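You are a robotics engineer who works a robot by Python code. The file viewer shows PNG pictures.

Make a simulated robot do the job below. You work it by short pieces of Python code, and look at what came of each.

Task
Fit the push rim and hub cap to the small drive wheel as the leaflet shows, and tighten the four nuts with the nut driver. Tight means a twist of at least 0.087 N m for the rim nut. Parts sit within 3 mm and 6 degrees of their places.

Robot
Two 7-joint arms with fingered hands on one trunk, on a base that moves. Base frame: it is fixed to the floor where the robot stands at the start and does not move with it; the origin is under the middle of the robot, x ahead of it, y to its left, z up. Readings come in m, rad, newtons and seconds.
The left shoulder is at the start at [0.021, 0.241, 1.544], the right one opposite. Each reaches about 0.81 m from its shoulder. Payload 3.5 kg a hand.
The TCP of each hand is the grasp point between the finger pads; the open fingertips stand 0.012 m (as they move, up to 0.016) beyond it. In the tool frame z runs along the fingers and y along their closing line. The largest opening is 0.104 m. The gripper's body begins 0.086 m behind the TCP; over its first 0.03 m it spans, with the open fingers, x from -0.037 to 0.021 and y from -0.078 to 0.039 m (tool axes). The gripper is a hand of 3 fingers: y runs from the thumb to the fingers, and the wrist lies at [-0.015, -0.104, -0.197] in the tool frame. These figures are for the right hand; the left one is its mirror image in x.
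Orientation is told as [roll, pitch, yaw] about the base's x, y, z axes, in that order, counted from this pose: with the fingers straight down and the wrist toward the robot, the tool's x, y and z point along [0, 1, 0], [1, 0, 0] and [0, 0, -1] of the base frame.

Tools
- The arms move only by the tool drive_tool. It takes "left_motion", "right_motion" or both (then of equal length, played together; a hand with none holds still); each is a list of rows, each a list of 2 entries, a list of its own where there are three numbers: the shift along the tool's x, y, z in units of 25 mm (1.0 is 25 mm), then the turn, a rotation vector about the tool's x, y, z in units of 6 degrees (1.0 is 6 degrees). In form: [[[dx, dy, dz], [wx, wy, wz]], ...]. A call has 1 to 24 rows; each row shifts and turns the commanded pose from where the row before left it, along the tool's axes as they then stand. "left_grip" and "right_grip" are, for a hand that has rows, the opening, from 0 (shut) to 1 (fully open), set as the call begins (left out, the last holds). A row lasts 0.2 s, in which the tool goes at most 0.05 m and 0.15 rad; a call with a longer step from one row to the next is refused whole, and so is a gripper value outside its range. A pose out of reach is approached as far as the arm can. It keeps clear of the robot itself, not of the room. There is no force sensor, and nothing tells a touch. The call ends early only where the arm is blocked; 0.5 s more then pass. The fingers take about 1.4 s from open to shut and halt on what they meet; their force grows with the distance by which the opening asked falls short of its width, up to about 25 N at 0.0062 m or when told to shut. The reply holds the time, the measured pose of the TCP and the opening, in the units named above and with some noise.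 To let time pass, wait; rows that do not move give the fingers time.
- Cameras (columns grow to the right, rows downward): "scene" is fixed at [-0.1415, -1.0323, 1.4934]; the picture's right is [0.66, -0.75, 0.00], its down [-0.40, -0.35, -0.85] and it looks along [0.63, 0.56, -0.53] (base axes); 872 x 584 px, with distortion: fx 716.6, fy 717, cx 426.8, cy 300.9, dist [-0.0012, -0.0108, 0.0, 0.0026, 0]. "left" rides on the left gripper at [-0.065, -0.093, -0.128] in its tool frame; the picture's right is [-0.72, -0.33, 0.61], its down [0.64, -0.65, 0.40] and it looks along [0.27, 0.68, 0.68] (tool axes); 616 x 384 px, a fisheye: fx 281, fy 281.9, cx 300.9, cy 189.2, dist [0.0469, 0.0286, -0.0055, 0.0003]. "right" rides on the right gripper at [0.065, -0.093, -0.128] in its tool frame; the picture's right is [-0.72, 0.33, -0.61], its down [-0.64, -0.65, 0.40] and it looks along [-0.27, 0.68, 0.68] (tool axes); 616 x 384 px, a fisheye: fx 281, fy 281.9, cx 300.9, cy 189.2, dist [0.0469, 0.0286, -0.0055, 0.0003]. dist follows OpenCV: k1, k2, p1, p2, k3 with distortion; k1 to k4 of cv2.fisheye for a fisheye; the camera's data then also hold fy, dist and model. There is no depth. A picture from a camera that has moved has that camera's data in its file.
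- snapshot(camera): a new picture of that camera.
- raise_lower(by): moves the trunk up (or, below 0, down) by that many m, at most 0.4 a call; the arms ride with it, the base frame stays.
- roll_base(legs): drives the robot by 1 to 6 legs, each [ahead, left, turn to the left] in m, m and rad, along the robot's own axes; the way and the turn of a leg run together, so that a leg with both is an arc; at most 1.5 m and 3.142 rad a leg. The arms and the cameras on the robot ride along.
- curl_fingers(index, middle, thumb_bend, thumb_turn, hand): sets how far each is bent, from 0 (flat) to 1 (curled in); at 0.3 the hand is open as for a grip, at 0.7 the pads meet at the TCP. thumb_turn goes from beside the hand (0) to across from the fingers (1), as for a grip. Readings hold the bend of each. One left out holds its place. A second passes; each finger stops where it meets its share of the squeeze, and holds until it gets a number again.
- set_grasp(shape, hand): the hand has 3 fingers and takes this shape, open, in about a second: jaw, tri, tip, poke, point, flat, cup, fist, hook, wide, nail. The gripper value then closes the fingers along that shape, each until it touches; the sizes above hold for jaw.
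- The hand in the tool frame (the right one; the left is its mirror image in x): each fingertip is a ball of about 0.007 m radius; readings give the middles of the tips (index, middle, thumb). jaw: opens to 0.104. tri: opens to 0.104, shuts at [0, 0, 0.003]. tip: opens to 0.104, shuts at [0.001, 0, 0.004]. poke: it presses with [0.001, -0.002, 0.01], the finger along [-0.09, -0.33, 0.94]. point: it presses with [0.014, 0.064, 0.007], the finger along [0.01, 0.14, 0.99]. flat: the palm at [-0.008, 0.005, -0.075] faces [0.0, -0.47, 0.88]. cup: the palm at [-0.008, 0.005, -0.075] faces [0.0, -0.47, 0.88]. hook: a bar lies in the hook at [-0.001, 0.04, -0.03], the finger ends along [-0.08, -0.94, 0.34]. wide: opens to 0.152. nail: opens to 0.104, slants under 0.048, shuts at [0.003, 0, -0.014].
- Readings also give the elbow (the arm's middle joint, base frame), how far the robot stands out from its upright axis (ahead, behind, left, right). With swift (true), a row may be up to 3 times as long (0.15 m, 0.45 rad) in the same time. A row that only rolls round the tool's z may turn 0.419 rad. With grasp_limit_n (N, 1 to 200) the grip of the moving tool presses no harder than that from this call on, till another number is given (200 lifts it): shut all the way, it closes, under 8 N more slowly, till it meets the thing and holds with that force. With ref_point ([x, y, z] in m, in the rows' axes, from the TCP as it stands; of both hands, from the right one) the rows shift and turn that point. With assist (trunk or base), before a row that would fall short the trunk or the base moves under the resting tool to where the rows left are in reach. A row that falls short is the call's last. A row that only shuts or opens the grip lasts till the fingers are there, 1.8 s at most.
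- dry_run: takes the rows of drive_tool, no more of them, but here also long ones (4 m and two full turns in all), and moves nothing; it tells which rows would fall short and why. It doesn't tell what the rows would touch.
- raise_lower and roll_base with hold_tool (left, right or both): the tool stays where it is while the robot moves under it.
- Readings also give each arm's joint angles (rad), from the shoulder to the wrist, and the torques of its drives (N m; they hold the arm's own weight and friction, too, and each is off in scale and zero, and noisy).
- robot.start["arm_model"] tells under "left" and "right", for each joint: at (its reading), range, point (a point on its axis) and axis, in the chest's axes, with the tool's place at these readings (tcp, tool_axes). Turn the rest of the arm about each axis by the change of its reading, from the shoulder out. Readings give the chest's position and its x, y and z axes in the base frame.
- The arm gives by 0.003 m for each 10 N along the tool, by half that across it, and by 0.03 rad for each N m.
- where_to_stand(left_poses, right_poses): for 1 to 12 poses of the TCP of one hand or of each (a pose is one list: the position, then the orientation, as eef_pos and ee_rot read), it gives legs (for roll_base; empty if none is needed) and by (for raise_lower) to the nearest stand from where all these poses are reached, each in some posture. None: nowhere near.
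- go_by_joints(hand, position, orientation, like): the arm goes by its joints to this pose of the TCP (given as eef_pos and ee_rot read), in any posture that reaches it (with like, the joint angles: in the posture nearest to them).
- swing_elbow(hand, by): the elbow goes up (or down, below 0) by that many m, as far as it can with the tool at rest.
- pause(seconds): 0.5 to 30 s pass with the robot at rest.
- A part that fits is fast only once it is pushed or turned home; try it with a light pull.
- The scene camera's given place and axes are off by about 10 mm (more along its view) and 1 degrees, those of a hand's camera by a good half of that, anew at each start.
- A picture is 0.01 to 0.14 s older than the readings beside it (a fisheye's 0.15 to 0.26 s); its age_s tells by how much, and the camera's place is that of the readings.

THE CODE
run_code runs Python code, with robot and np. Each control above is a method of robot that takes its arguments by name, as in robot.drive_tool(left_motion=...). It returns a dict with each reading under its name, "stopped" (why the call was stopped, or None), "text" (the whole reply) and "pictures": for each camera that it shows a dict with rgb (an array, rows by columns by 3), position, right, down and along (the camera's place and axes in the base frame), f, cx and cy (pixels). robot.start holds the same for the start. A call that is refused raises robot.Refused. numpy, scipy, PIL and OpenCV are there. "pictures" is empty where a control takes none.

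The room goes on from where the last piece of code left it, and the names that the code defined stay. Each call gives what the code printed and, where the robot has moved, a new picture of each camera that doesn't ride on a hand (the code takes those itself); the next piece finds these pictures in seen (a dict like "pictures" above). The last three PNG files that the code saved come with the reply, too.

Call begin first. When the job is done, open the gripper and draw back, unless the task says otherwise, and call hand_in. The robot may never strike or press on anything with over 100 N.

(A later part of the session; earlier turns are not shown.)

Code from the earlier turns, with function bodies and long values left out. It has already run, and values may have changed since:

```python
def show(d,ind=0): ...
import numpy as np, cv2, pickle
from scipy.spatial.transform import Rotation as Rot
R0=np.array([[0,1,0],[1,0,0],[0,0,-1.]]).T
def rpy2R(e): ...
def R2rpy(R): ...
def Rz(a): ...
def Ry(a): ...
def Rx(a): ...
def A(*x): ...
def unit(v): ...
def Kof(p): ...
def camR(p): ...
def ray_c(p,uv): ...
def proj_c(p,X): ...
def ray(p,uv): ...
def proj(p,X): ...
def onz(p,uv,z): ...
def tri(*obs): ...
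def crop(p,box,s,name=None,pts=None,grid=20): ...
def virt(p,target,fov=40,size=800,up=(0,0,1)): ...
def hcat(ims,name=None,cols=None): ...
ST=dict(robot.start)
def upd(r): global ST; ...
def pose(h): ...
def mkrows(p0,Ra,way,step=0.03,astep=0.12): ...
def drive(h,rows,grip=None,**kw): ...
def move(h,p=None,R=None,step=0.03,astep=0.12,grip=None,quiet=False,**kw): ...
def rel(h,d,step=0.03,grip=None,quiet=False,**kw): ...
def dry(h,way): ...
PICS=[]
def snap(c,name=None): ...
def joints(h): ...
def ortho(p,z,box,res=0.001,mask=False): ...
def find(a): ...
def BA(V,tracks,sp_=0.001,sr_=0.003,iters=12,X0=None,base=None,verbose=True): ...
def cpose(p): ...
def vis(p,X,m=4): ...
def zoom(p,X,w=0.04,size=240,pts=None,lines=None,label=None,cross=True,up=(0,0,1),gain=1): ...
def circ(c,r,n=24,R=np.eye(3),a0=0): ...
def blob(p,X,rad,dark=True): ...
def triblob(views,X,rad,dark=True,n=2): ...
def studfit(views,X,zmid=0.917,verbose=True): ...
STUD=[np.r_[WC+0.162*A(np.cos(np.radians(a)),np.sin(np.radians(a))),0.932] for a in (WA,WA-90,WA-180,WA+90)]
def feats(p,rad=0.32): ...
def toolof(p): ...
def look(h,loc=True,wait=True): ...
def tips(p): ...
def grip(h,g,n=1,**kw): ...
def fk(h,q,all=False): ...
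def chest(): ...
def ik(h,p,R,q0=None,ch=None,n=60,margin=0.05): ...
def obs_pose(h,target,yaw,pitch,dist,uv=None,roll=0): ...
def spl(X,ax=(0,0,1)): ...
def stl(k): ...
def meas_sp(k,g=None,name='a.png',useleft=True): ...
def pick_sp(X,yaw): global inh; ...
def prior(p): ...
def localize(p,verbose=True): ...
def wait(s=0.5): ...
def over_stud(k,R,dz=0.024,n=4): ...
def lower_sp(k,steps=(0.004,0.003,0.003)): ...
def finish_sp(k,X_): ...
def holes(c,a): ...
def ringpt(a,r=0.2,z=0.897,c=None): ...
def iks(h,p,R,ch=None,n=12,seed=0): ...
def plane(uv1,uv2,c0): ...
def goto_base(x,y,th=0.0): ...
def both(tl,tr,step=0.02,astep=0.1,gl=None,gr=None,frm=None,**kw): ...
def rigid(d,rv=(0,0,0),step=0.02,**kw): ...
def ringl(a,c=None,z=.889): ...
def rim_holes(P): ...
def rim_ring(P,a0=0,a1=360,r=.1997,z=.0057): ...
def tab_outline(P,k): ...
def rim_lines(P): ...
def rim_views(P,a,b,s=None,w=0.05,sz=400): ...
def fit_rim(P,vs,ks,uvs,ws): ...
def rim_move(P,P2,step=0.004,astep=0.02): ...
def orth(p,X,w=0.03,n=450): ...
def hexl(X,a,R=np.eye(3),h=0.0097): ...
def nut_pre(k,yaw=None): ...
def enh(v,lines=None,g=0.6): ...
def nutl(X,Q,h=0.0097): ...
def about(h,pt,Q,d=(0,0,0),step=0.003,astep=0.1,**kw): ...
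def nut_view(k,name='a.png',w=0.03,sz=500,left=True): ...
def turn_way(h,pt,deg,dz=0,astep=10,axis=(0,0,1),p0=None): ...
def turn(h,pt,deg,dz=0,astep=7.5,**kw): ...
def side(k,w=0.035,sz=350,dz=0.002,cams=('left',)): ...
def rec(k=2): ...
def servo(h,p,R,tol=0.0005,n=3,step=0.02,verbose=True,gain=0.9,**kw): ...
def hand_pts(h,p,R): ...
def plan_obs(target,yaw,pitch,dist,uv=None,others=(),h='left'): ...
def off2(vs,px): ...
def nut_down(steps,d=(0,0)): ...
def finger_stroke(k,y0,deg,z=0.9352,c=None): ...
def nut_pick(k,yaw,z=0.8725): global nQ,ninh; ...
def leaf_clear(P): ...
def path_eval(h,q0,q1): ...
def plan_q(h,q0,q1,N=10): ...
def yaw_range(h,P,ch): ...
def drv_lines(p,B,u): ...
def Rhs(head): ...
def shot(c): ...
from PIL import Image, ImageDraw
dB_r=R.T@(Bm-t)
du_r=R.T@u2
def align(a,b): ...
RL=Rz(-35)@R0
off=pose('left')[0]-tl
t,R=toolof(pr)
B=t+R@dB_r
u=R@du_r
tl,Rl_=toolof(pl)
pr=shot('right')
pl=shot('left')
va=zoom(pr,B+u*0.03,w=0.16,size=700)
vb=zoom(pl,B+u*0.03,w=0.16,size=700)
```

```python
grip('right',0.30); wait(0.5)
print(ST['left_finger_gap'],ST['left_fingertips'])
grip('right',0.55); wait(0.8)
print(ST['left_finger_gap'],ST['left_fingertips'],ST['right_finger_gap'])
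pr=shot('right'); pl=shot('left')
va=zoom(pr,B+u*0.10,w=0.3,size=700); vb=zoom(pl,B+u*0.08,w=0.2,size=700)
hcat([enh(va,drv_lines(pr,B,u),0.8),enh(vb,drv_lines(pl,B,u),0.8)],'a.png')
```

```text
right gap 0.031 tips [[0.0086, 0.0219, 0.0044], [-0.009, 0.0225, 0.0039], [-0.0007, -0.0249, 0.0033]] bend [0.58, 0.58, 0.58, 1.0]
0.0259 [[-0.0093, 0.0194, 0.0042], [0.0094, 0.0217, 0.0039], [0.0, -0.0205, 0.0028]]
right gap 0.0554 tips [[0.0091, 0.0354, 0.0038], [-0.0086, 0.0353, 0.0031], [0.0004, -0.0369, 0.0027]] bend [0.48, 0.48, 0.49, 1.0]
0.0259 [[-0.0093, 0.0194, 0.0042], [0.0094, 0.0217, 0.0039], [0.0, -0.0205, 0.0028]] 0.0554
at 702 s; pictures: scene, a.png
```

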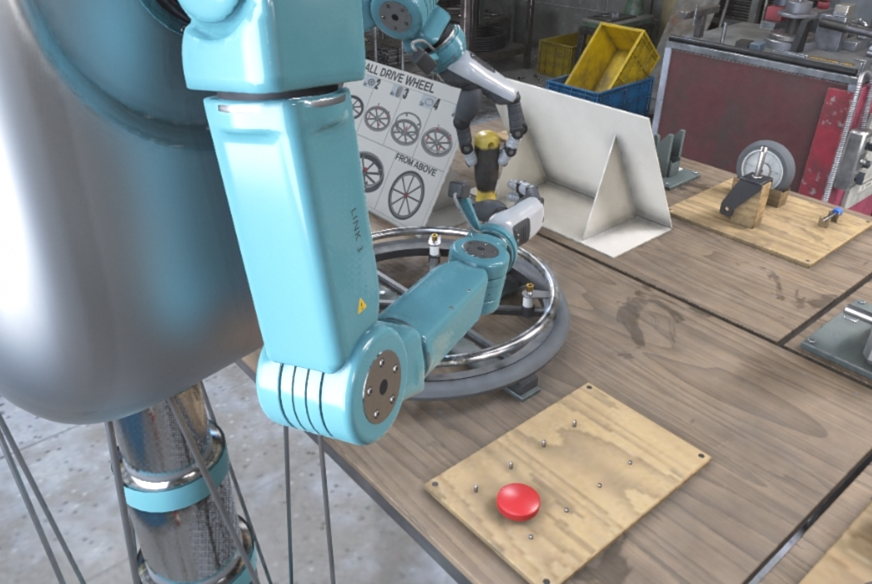

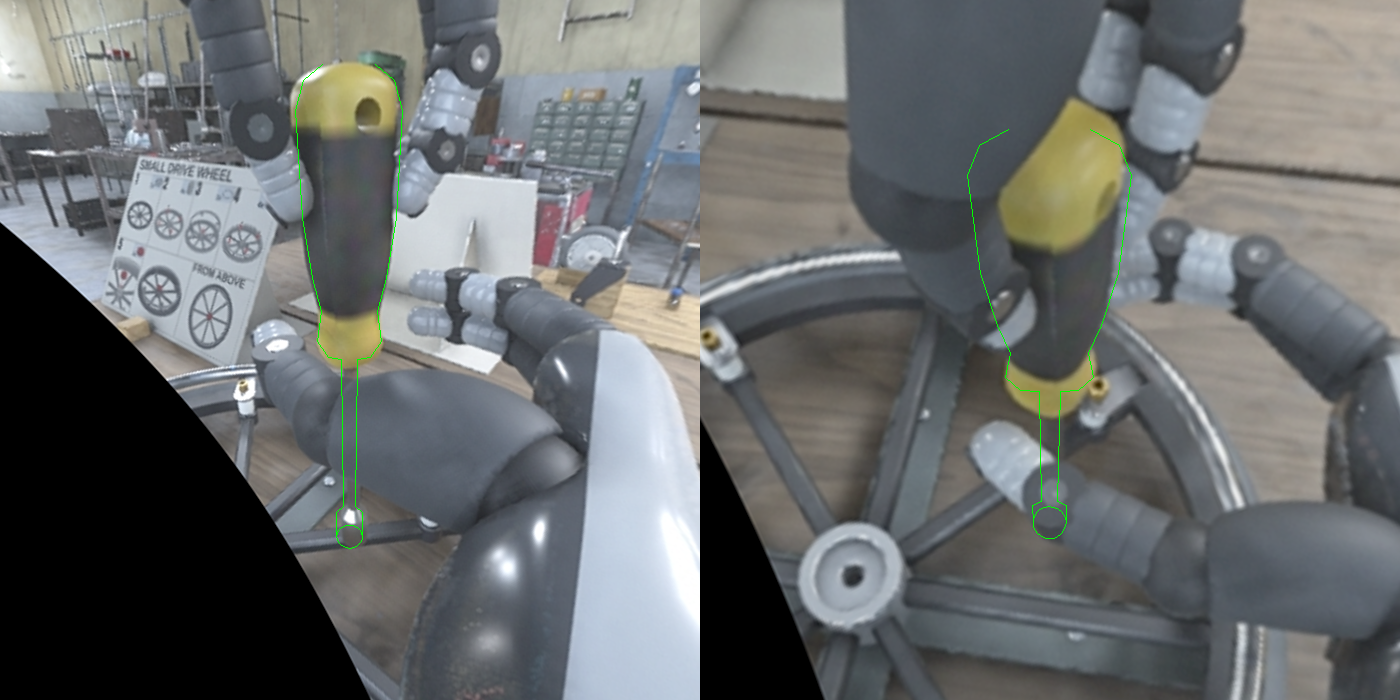

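```python
t,R=pose('right')
move('right',t-R[:,2]*0.09,R,step=0.015)
wait(0.5)
import time as _t
def chp(x,y,th,z):
    return (A(x,y,z)+Rz(th)@A(0.006,0,0),Rz(th))
def yr(P,ch,y0=-30):
    # continue from a natural posture
    q,e,_=ik('left',P,Rz(y0)@R0,q0=np.array([1.2,0.3,-1.2,1.6,0.7,-1.2,0.7]),ch=ch,n=100)
    if e>0.002: return None
    out=[]
    for sg in (-1,1):
        qq=q.copy(); y=y0
        while abs(y-y0)<250:
            q2,e,_=ik('left',P,Rz(y+sg*5)@R0,q0=qq,ch=ch,n=40)
            if e>0.001 or np.abs(q2-qq).max()>0.5: break
            qq=q2;y+=sg*5
        out.append(y)
    return out
t0=_t.time()
for kk,bs in ((3,[(0.12,-0.427,0)]),(2,[(0.12,-0.427,0),(0.085,-0.62,0)]),(0,[(0.12,-0.427,0),(0.125,-0.427,-15),(0.14,-0.33,-25)]),(1,[(0.085,-0.62,0),(0.085,-0.62,-15),(0.10,-0.52,-25)])):
    for b in bs:
        print(kk,b,[ (z,yr(A(STUD[kk][0],STUD[kk][1],1.125),chp(*b,z))) for z in (1.35,1.465,1.56)])
print(_t.time()-t0)
print(robot.start['arm_model']['left'])
```

```text
right at [ 0.5567 -0.5965  1.1178] err mm [-0.   0.5 -0.8] deg [0. 0. 0.] gap 0.0554
3 (0.12, -0.427, 0) [(1.35, [-245, 80]), (1.465, [-240, 80]), (1.56, [-230, 95])]
2 (0.12, -0.427, 0) [(1.35, [-205, 65]), (1.465, [-190, 60]), (1.56, [-170, 50])]
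2 (0.085, -0.62, 0) [(1.35, [-245, 75]), (1.465, [-245, 80]), (1.56, [-235, 85])]
0 (0.12, -0.427, 0) [(1.35, [-80, 70]), (1.465, [-70, 60]), (1.56, [-50, 40])]
0 (0.125, -0.427, -15) [(1.35, [-115, 110]), (1.465, [-105, 100]), (1.56, [-90, 80])]
0 (0.14, -0.33, -25) [(1.35, [-145, 115]), (1.465, [-135, 105]), (1.56, [-115, 85])]
1 (0.085, -0.62, 0) [(1.35, [-80, 65]), (1.465, [-70, 55]), (1.56, [-50, 35])]
1 (0.085, -0.62, -15) [(1.35, [-115, 100]), (1.465, [-105, 90]), (1.56, [-85, 70])]
1 (0.1, -0.52, -25) [(1.35, [-140, 105]), (1.465, [-125, 90]), (1.56, [-105, 70])]
6.82810115814209
{'at': [0.22654, -0.06946, -1.0376, 1.66906, -0.39602, -1.50727, 1.01578], 'range': [[-1.15192, 2.96706], [-0.40143, 2.56563], [-2.56563, 2.56563], [0.03491, 2.51327], [-2.86234, 2.86234], [-2.00713, 2.00713], [-3.00197, 3.00197]], 'point': [[0.02, 0.1735, 0.0], [0.02, 0.2405, 0.0], [0.0403, 0.2342, -0.088], [0.1014, 0.1949, -0.2882], [0.15, 0.1149, -0.2917], [0.2366, -0.0456, -0.2412], [0.2698, -0.0456, -0.285]], 'axis': [[0.0, -1.0, 0.0], [0.9744, 0.0, 0.2247], [-0.2241, 0.0694, 0.9721], [-0.8471, -0.5071, -0.1591], [-0.4576, 0.8481, -0.267], [-0.6773, -0.527, -0.5134], [-0.604, -0.0001, 0.797]], 'slides': [False, False, False, False, False, False, False], 'tcp': [0.3416, -0.0607, -0.4381], 'tool_axes': [[-0.0001, 1.0, 0.0001], [1.0, 0.0001, 0.0028], [0.0028, 0.0001, -1.0]]}
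at 704 s; pictures: scene
```

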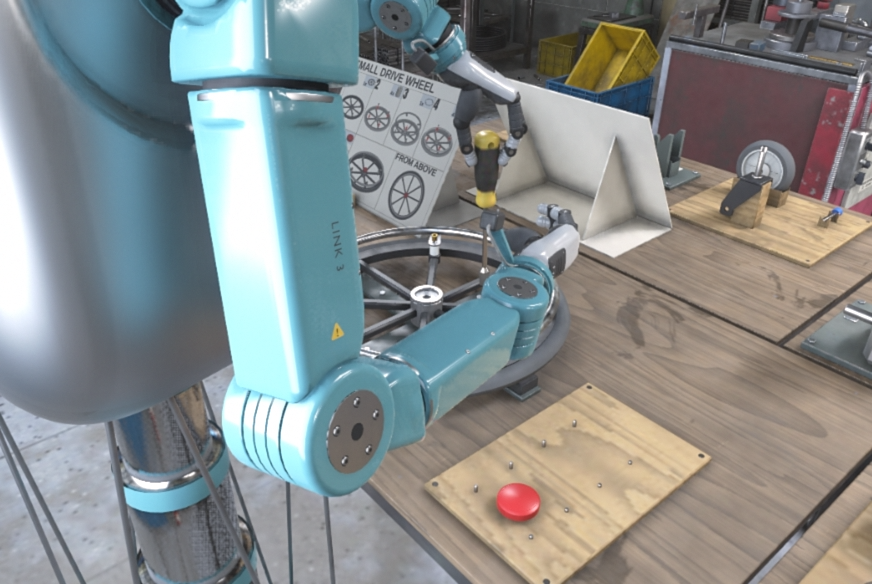

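```python
k=3
S=A(STUD[k][0],STUD[k][1],0.935)
for yw,pt,d in ((48,-42,0.18),(60,-42,0.18),(70,-45,0.17),(60,-50,0.17),(30,-45,0.17)):
    o=plan_obs(S,yw,pt,d,(100,195),h='right')
    hp=hand_pts('right',o[0],o[1]) if True else None
    print('   min dist to driver axis',np.linalg.norm(np.array(hp)[:,:2]-S[:2],axis=1).min().round(3))
P=A(S[0],S[1],1.15)
dry('left',[(P,Rz(-35)@R0),(P,Rz(30)@R0),(P,Rz(-60)@R0)])
```

```text
P [ 0.579  -0.3526  0.9846] cam [ 0.4355 -0.418   1.022 ] az 64.0 el 29.0 ik 0.0 [ 0.12 -0.21 -0.2   1.09  1.54 -0.54 -1.88] leaf 0.315 minz 0.972 other []
   min dist to driver axis 0.106
P [ 0.5932 -0.3355  0.9846] cam [ 0.4665 -0.4293  1.022 ] az 76.0 el 29.0 ik 0.0 [ 0.34 -0.2  -0.2   0.81  1.6  -0.74 -1.95] leaf 0.297 minz 0.972 other []
   min dist to driver axis 0.106
P [ 0.6019 -0.3127  0.9798] cam [ 0.4928 -0.4287  1.0096] az 86.0 el 26.0 ik 0.0156 [ 0.73 -0.26 -0.05  0.08  1.77 -0.96 -2.39] leaf 0.281 minz 0.966 other []
   min dist to driver axis 0.104
P [ 0.5922 -0.3324  0.9796] cam [ 0.4636 -0.4295  0.9965] az 75.0 el 21.0 ik 0.0001 [ 0.45 -0.25  0.    0.47  1.79 -0.92 -2.35] leaf 0.296 minz 0.966 other []
   min dist to driver axis 0.104
P [ 0.5558 -0.3667  0.9798] cam [ 0.3977 -0.3855  1.0096] az 46.0 el 26.0 ik 0.0001 [-0.09 -0.35 -0.12  1.19  1.96 -0.37 -2.42] leaf 0.338 minz 0.966 other []
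   min dist to driver axis 0.104
every row is in reach
left fingertips at the last pose, as now bent (base frame): [[0.506, -0.298, 1.144], [0.523, -0.292, 1.144], [0.494, -0.259, 1.145]]
at 704 s; pictures: scene
```

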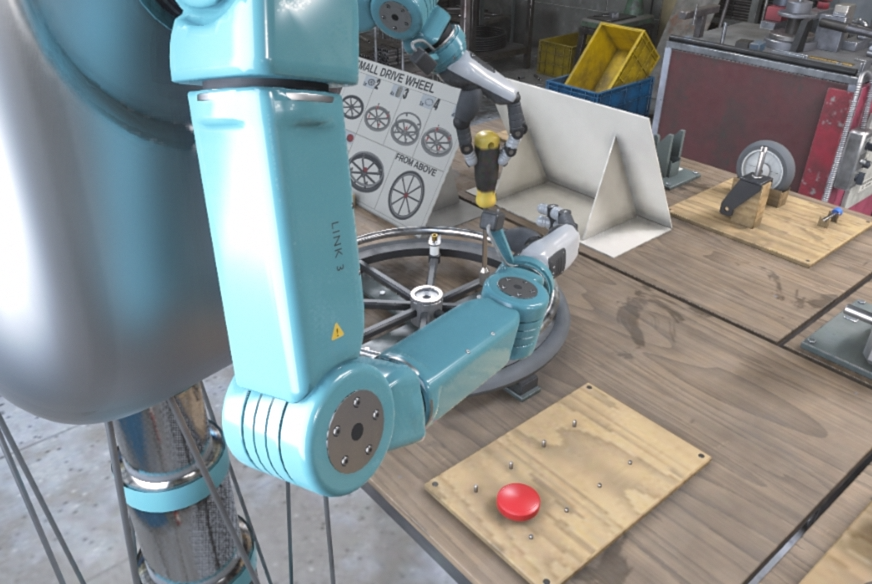

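```python
P=A(S[0],S[1],1.168)
move('left',P,Rz(-35)@R0,step=0.02)
o=obs_pose('right',S+A(0,0,0.005),42,-44,0.17,(100,195))
dry('right',[(A(0.56,-0.50,1.08),Rz(42)@Ry(-60)@R0),(o[0]+A(0,0,0.04),o[1]),(o[0],o[1])])
move('right',A(0.56,-0.50,1.08),Rz(42)@Ry(-60)@R0,grip=0.2)
move('right',o[0]+A(0,0,0.04),o[1])
move('right',o[0],o[1],step=0.015)
joints('right'); joints('left')
wait(0.6)
pr=shot('right'); pl=shot('left')
tl,Rl_=toolof(pl); B=tl+Rl_@A(0,0,-0.032); u=Rl_[:,2]
va=zoom(pr,S+A(0,0,0.015),w=0.08,size=700); vb=zoom(pl,S+A(0,0,0.015),w=0.08,size=700)
hcat([enh(va,drv_lines(pr,B,u),0.8),enh(vb,drv_lines(pl,B,u),0.8)],'a.png')
hcat([Image.fromarray(pr['rgb']),Image.fromarray(pl['rgb'])],'b.png')
```

```text
left at [ 0.5035 -0.2779  1.1663] err mm [-1.1 -1.5 -1.7] deg [ 0.11 -0.15  0.11] gap 0.0261
right hand would fall short: row 7 (row 7: the arm would meet the robot's body; short by 0.024 m and 0.0 rad; another posture of the arm reaches the last pose; with assist the robot looks for a place from which the rows are in reach)
right fingertips at the last pose, as now bent (base frame): [[0.587, -0.328, 1.008], [0.6, -0.341, 1.008], [0.555, -0.369, 0.959]]
right at [ 0.5584 -0.4999  1.0798] err mm [-1.6  0.1 -0.2] deg [0.18 0.02 0.25] gap 0.0193
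right at [ 0.5757 -0.3543  1.0268] err mm [ 1.6 -0.7  2. ] deg [ 0.22 -0.19 -0.08] gap 0.0193
right at [ 0.5746 -0.3539  0.9839] err mm [ 0.5 -0.3 -0.9] deg [0.02 0.17 0.  ] gap 0.0193
right q [0.136, -0.044, -0.553, 1.115, 2.309, -0.244, -2.321] tq [8.27, -4.44, -0.32, 7.4, 0.34, -0.53, 0.13] elbow [0.2061, -0.6393, 1.1696] chest [0.1259, -0.4266, 1.465] base [0.1198, -0.4273, 0.003]
left q [1.019, 0.977, -1.326, 2.26, 0.771, -1.079, 0.731] tq [9.28, 2.35, 5.97, 1.55, -0.37, 0.54, 0.03] elbow [0.3119, 0.0474, 1.3675] chest [0.1259, -0.4266, 1.465] base [0.1198, -0.4273, 0.003]
at 715 s; pictures: scene, a.png, b.png
```

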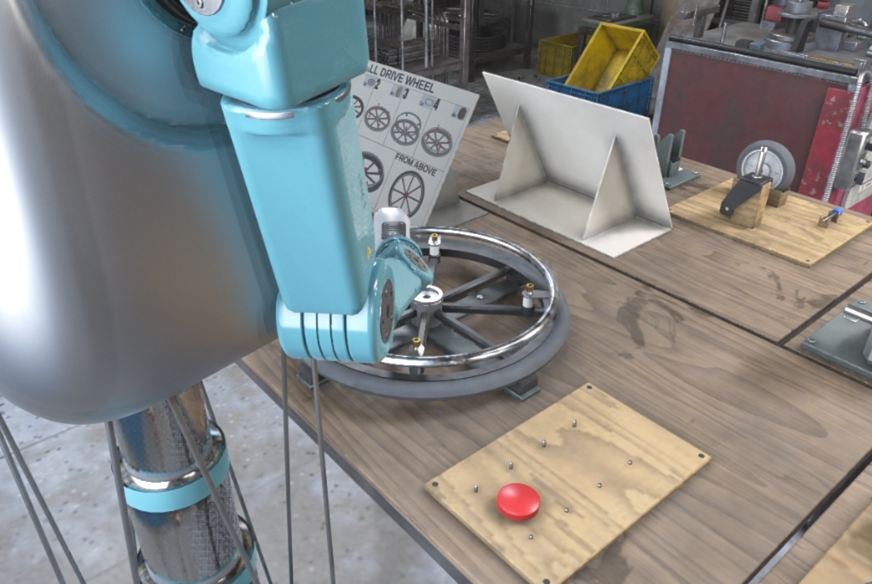

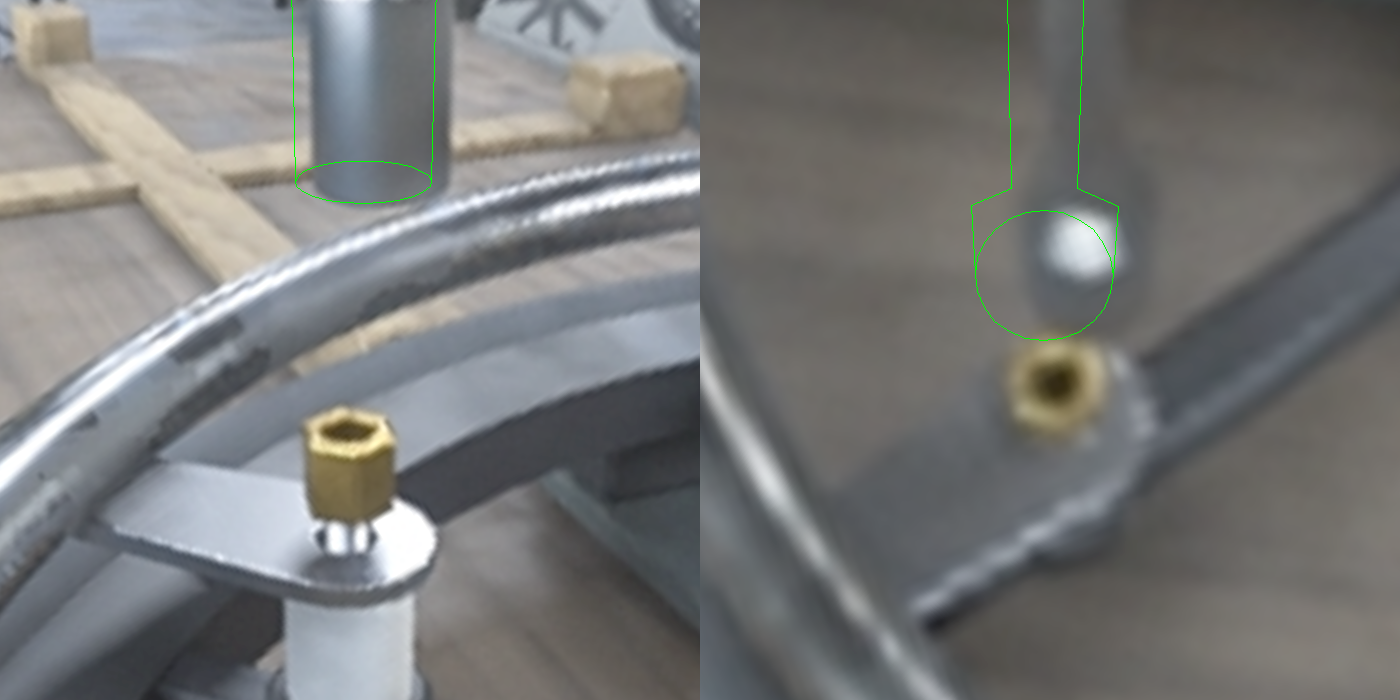

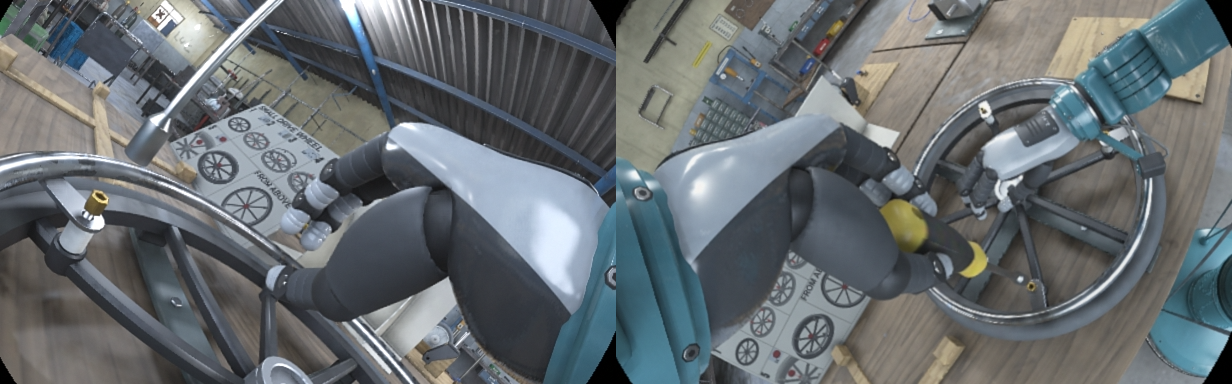

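```python
Xs,e1=tri((va,(381.5,183)),(vb,(390,260))); Xn,e2=tri((va,(349,430)),(vb,(353,383)))
print(Xs,e1,Xn,e2)
print('in tool',Rl_.T@(Xs-tl), 'tilt',np.degrees(Rot.from_matrix(Rl_@(Rz(-35)@R0).T).as_rotvec()))
# handle in right view
vc=zoom(pr,tl+A(0,0,-0.10),w=0.30,size=800)
sk_l=Rl_.T@(Xs-tl)
def drv(pl_):
    t,R=toolof(pl_); s=t+R@sk_l; u=unit(s-(t+R@A(0,0,0.004))); return s-u*0.2276,u,s
B,u,s=drv(pl)
hcat([enh(vc,drv_lines(pr,B,u),0.8),enh(zoom(pl,tl+A(0,0,-0.06),w=0.12,size=800),drv_lines(pl,B,u),0.8)],'a.png')
```

```text
[ 0.5071 -0.2805  0.9708] [8.5 8.4] [ 0.504  -0.2769  0.94  ] [2. 2.]
in tool [-0.0035  0.0029  0.1943] tilt [ 0.1895 -0.261   0.1583]
at 715 s; pictures: a.png
```

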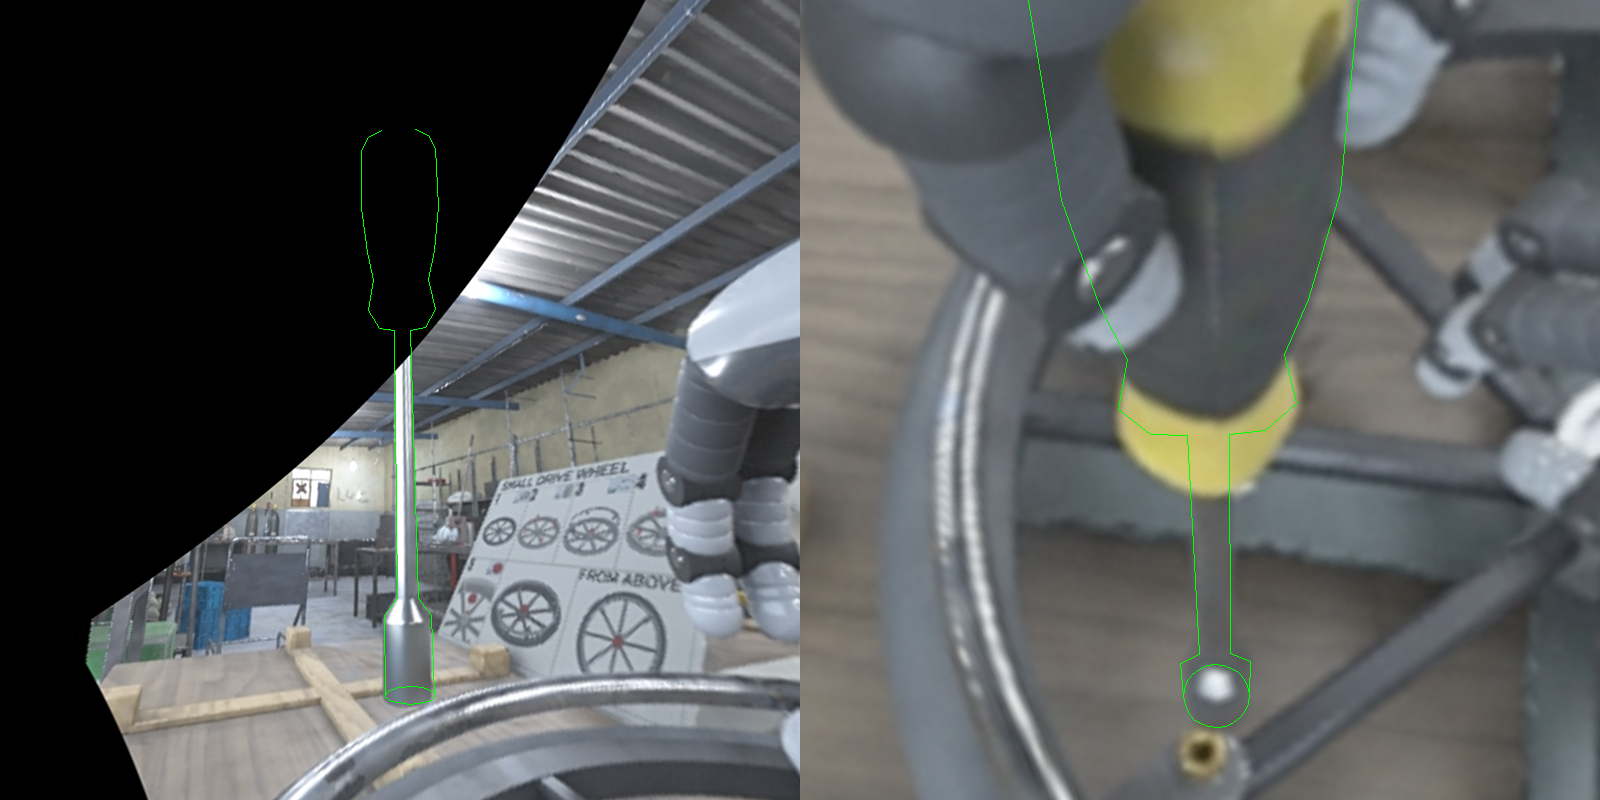

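```python
def sock_pose(X,yaw):
    ax=unit(sk_l-A(0,0,0.004)); Qc=align(ax,A(0,0,1))
    R=Rz(yaw)@R0@Qc
    return X-R@sk_l,R
def avgshot(c,n=3):
    p=shot(c); acc=p['rgb'].astype(float)
    for i in range(n-1): acc+=robot.snapshot(camera=c)['pictures'][c]['rgb']
    p['rgb']=(acc/n+0.5).astype(np.uint8); return p
def go_sock(X,yaw,step=0.01):
    p=shot('left'); t,R=toolof(p); p0,R0_=pose('left')
    P,Rr=sock_pose(X,yaw)
    return move('left',P+(p0-t),Rr@R.T@R0_,step=step)
def view(X,w=0.04,sz=700,ov=True,n=3):
    global pr,pl,va,vb
    pr=avgshot('right',n); pl=avgshot('left',n)
    B,u,s=drv(pl)
    va=zoom(pr,X,w=w,size=sz); vb=zoom(pl,X,w=w,size=sz)
    hcat([enh(va,drv_lines(pr,B,u) if ov else None,0.8),enh(vb,drv_lines(pl,B,u) if ov else None,0.8)],'a.png')
    print('socket model',s,'axis',u)
NT=Xn.copy()
go_sock(NT+A(0,0,0.005),-50)
wait(0.7)
view(NT+A(0,0,0.002),ov=False)
```

```text
left at [ 0.5033 -0.2782  1.1403] err mm [ 1.6  0.2 -0.2] deg [-0.55 -0.07 -0.09] gap 0.0271
socket model [ 0.5051 -0.28    0.946 ] axis [ 0.0003 -0.0105 -0.9999]
at 716 s; pictures: scene, a.png
```

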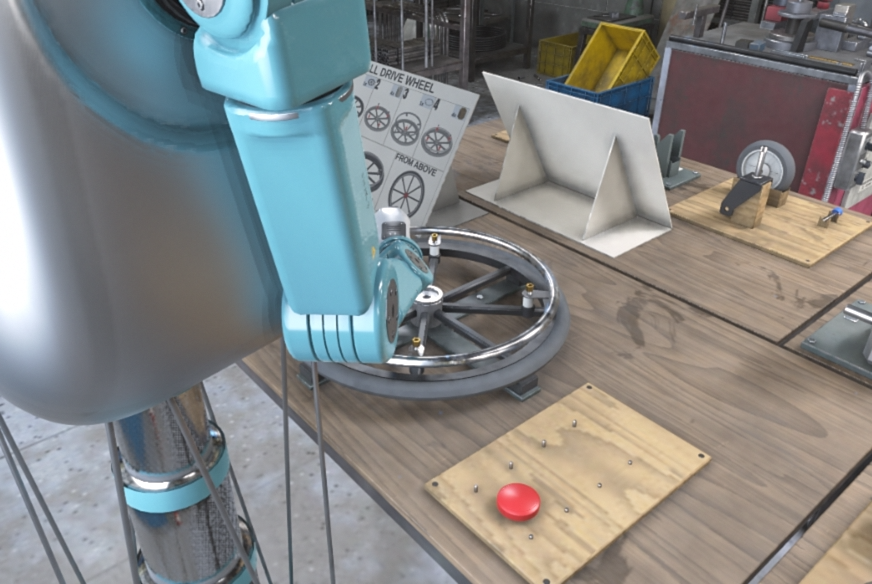

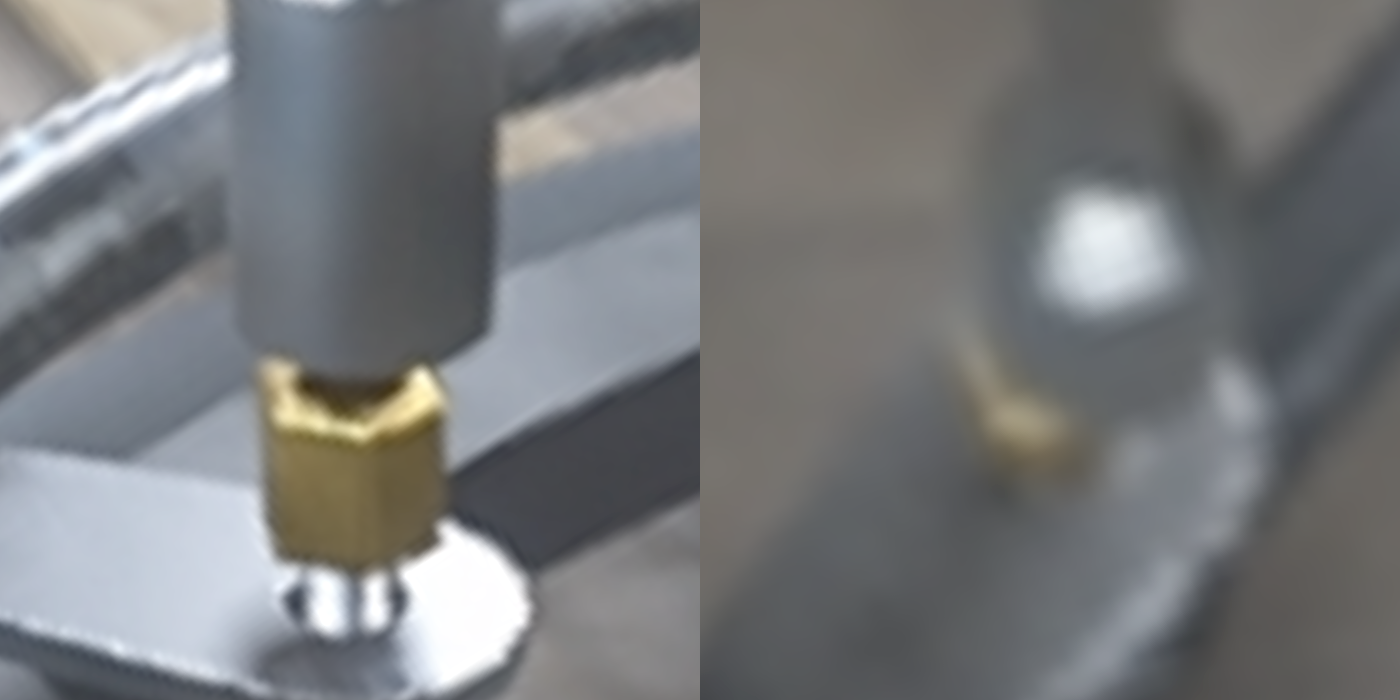

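```python
def solve2(dr,dl):
    # dr, dl: lateral offset (socket minus nut) in px of the current views -> base xy offset in m
    M=[];b=[]
    for v,d in ((va,dr),(vb,dl)):
        c=v['fix'][0] if 'fix' in v else v['position']
        a0=proj(v,NT[None])[0]; ax=proj(v,(NT+A(0.001,0,0))[None])[0]; ay=proj(v,(NT+A(0,0.001,0))[None])[0]
        M.append([ax[0]-a0[0],ay[0]-a0[0]]); b.append(d)
    return np.r_[np.linalg.solve(np.array(M),np.array(b,float))*0.001,0]
d=solve2(13,65); print(d)
rel('left',-d+A(0,0,-0.002),step=0.002)
wait(0.7)
view(NT+A(0,0,0.002),ov=False)
```

```text
[-0.0013 -0.0035  0.    ]
left at [ 0.5037 -0.2744  1.1377] moved mm [ 0.7  4.  -2.5] gap 0.0271
socket model [ 0.5052 -0.2762  0.9433] axis [-0.0023 -0.0096 -1.    ]
at 718 s; pictures: scene, a.png
```

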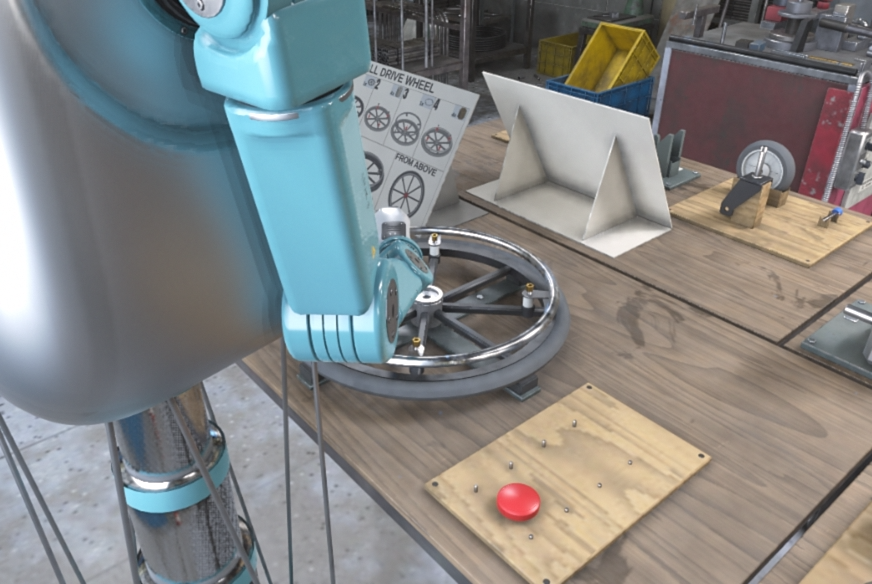

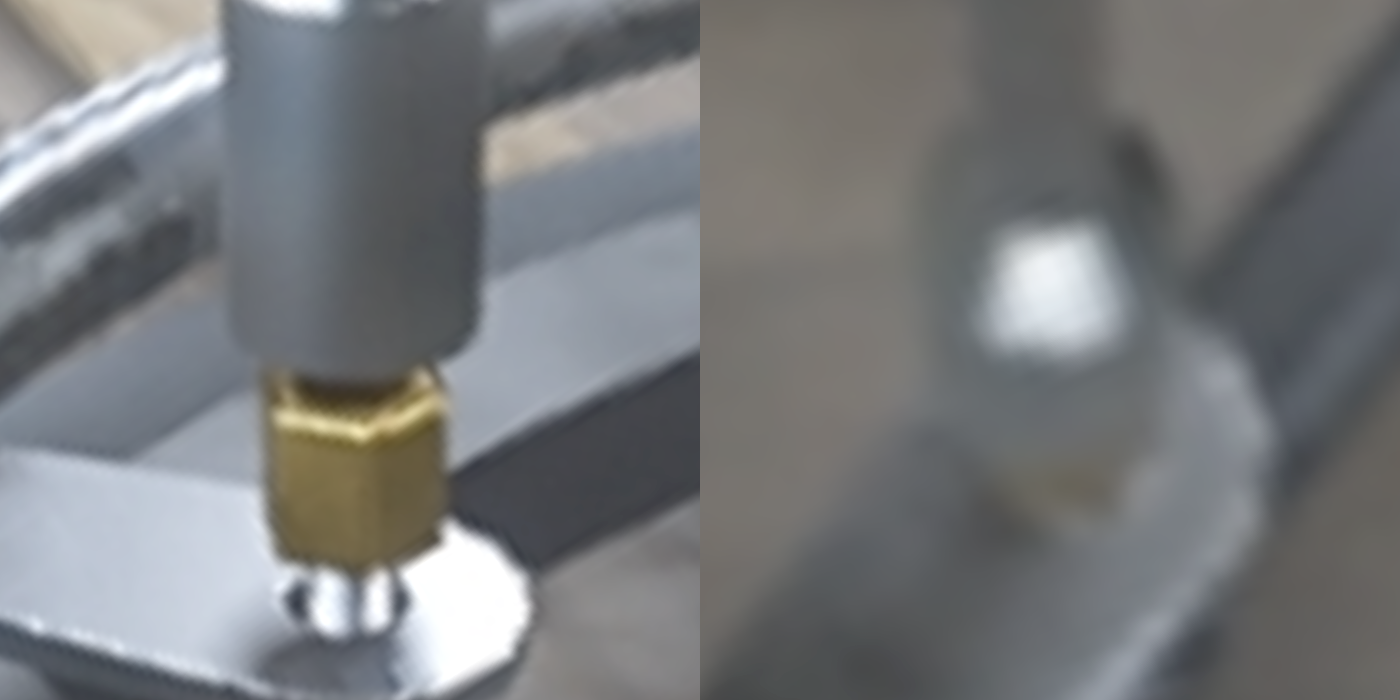

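```python
TQ=lambda: np.round(ST['left_joint torques'],2)
print(TQ())
rel('left',A(0,0,-0.0045),step=0.001)
wait(0.7); print(TQ())
view(NT+A(0,0,0.002),ov=True)
```

```text
[ 9.49  1.9   6.15  1.57 -0.15  0.63  0.03]
left at [ 0.5049 -0.2735  1.1342] moved mm [ 1.   1.1 -3.6] gap 0.0268
[ 8.79  2.66  5.39  1.34 -0.09  0.39  0.02]
socket model [ 0.5056 -0.275   0.9403] axis [-0.0008 -0.0103 -0.9999]
at 720 s; pictures: scene, a.png
```

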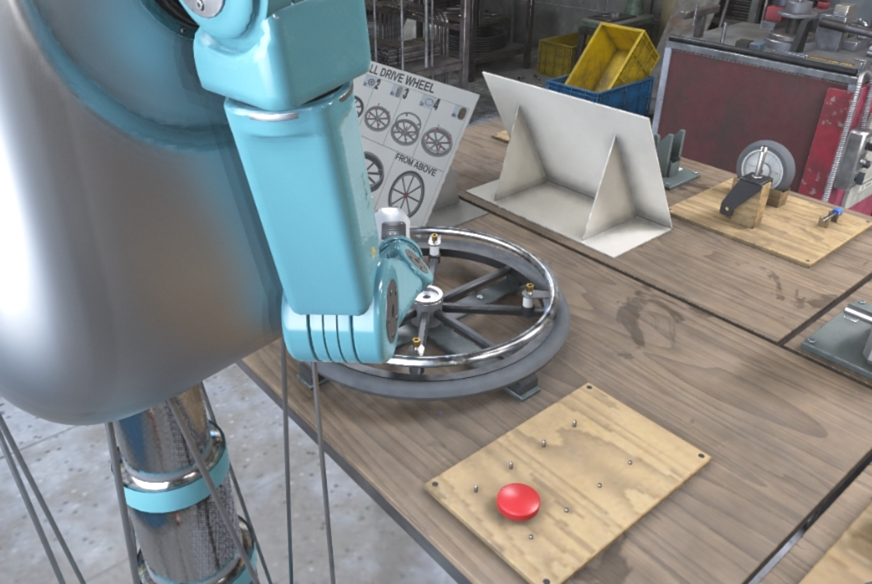

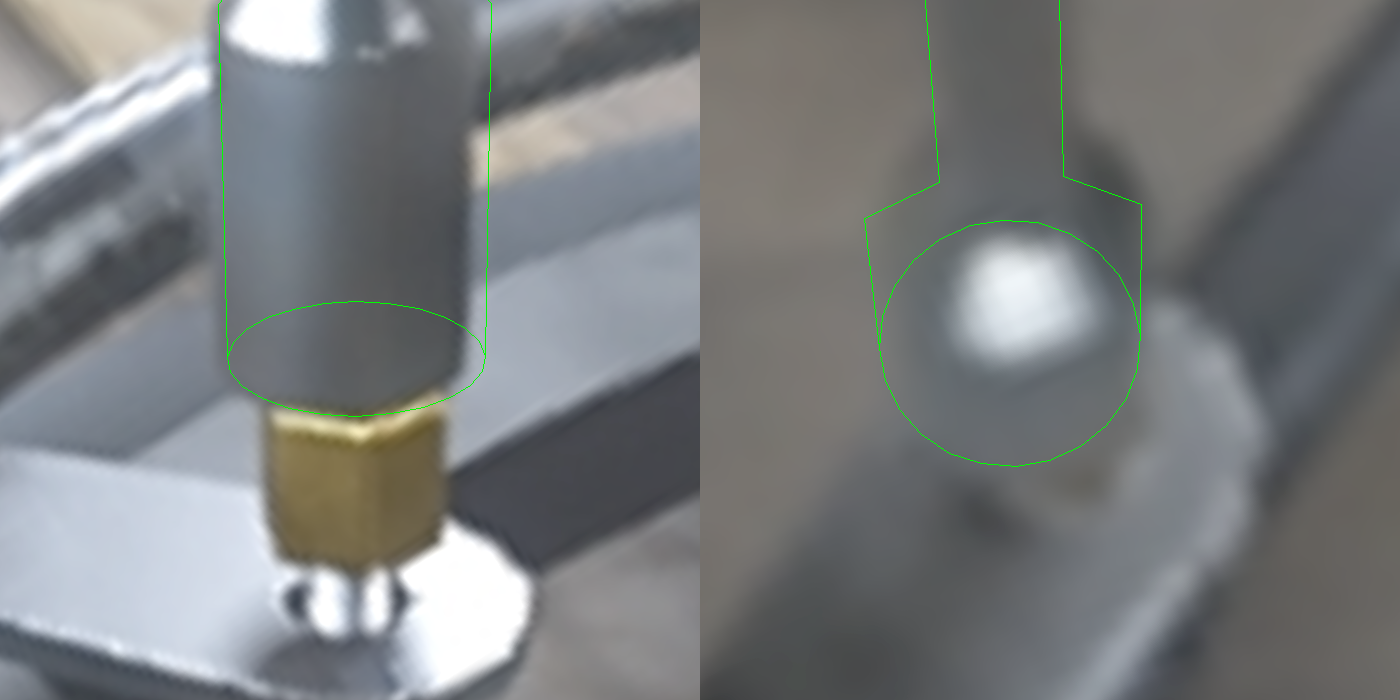

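```python
d=solve2(-14,-32); print(d)
rel('left',-d,step=0.001)
wait(0.7); print(TQ())
view(NT+A(0,0,0.002),ov=False)
```

```text
[0.0002 0.0019 0.    ]
left at [ 0.5036 -0.2763  1.1331] moved mm [-1.2 -2.8 -1. ] gap 0.0275
[ 8.35  2.54  4.99  1.1  -0.1   0.32  0.01]
socket model [ 0.5055 -0.2777  0.9395] axis [-0.0016 -0.0111 -0.9999]
at 721 s; pictures: scene, a.png
```

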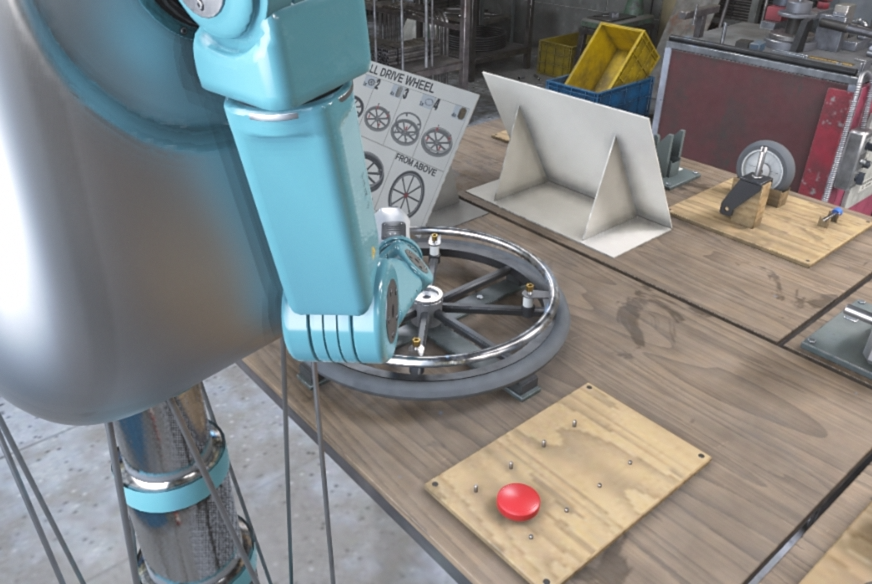

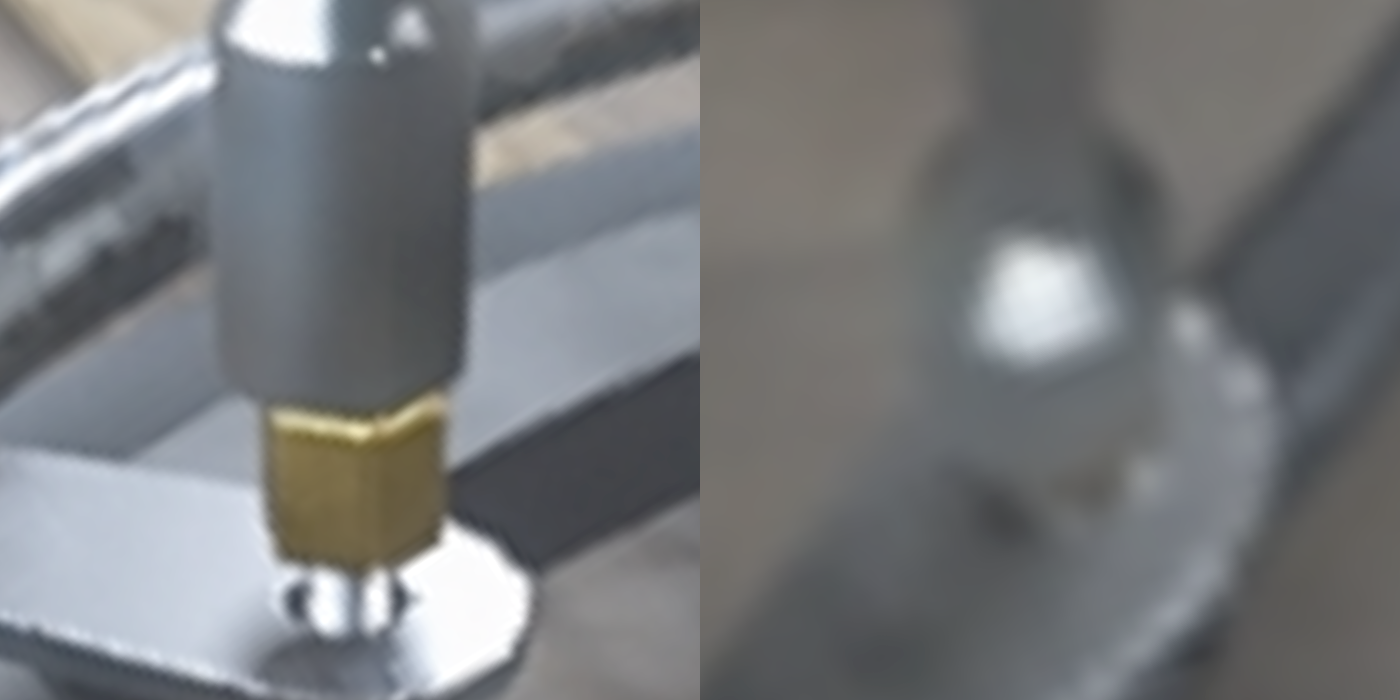

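```python
L=[p for p in (PICS if isinstance(PICS,list) else PICS.values()) if p['cam']=='left'][-9:]
ims=[]
for p in L:
    uv=proj(pl,(toolof(pl)[0]+toolof(pl)[1]@sk_l)[None])[0]
    x,y=int(uv[0]),int(uv[1])
    sub=p['rgb'][y-20:y+20,x-25:x+15].astype(float)
    g=sub.min(2); g2=np.clip(g-150,0,None)[8:26,10:28]
    yy,xx=np.mgrid[8:26,10:28]
    print(p['id'],p['st']['time_s'],(g2*xx).sum()/max(g2.sum(),1),(g2*yy).sum()/max(g2.sum(),1),g2.sum())
    ims.append(Image.fromarray(sub.astype(np.uint8)).resize((400,400),Image.BICUBIC))
hcat(ims[-8:],'a.png',4)
```

```text
404 695.2 20.632748538011697 21.047953216374268 855.0
406 698.1 20.060080106809078 18.327102803738317 749.0
408 701.5 0.0 0.0 0.0
410 714.5 22.865037194473963 19.618490967056324 941.0
411 714.5 22.88535645472062 19.634874759152215 1038.0
413 716.2 23.079037800687285 19.214203894616265 873.0
415 717.9 23.739837398373982 18.768744354110208 1107.0
417 719.9 23.1671469740634 19.07973102785783 1041.0
419 721.4 22.992561105207226 20.43358129649309 941.0
at 721 s; pictures: a.png
```

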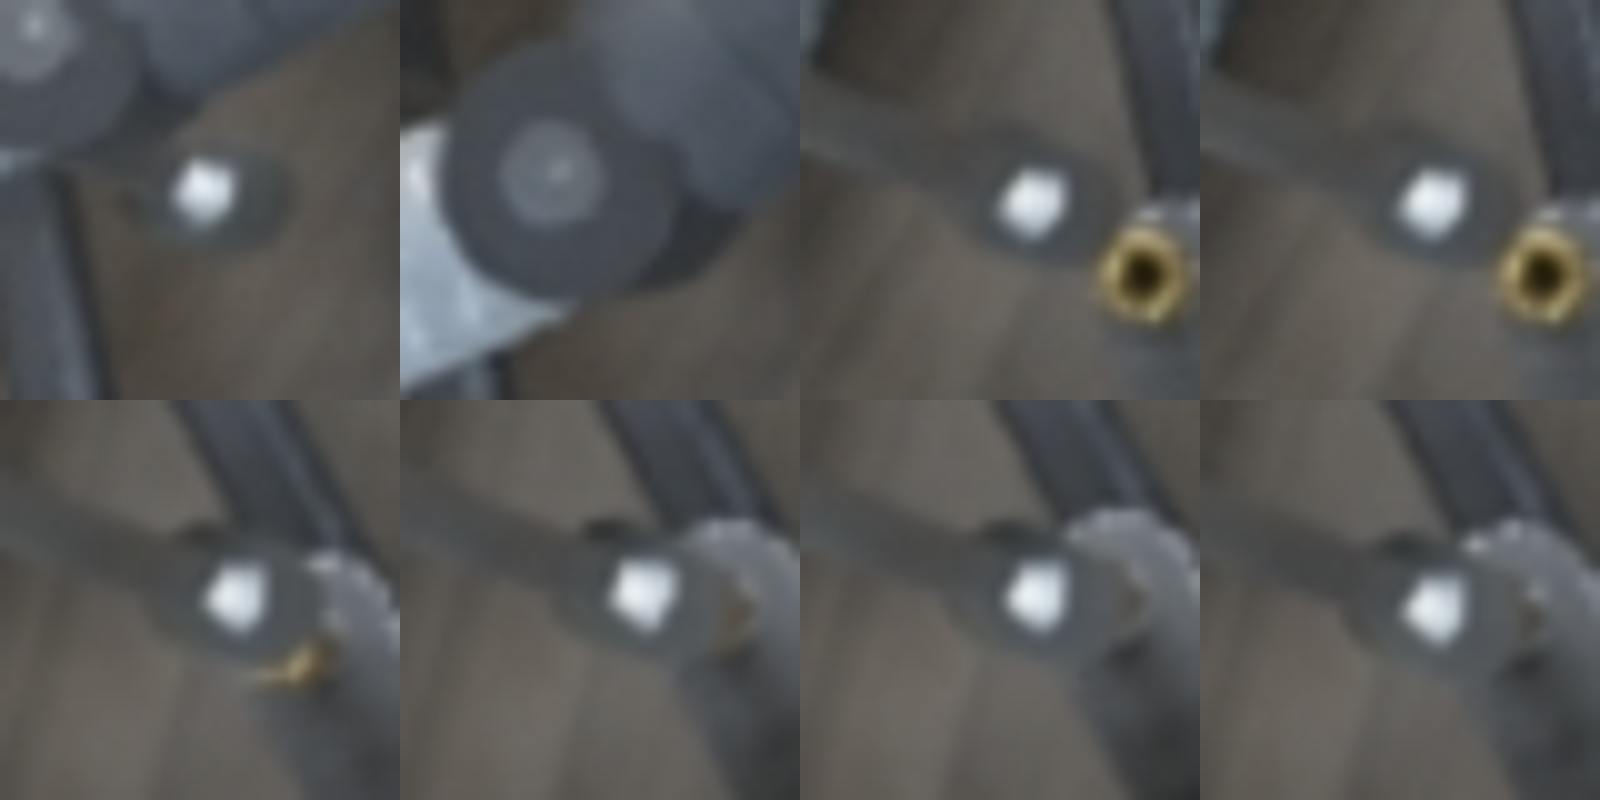

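```python
rel('left',A(0,0,0.002),step=0.001)
wait(0.7); print(TQ())
view(NT+A(0,0,0.002),ov=False)
```

```text
left at [ 0.5037 -0.2767  1.1357] moved mm [ 0.  -0.4  2.6] gap 0.0258
[ 9.61  2.39  6.21  1.6  -0.13  0.63  0.02]
socket model [ 0.5057 -0.2774  0.9412] axis [-0.0018 -0.0092 -1.    ]
at 723 s; pictures: scene, a.png
```

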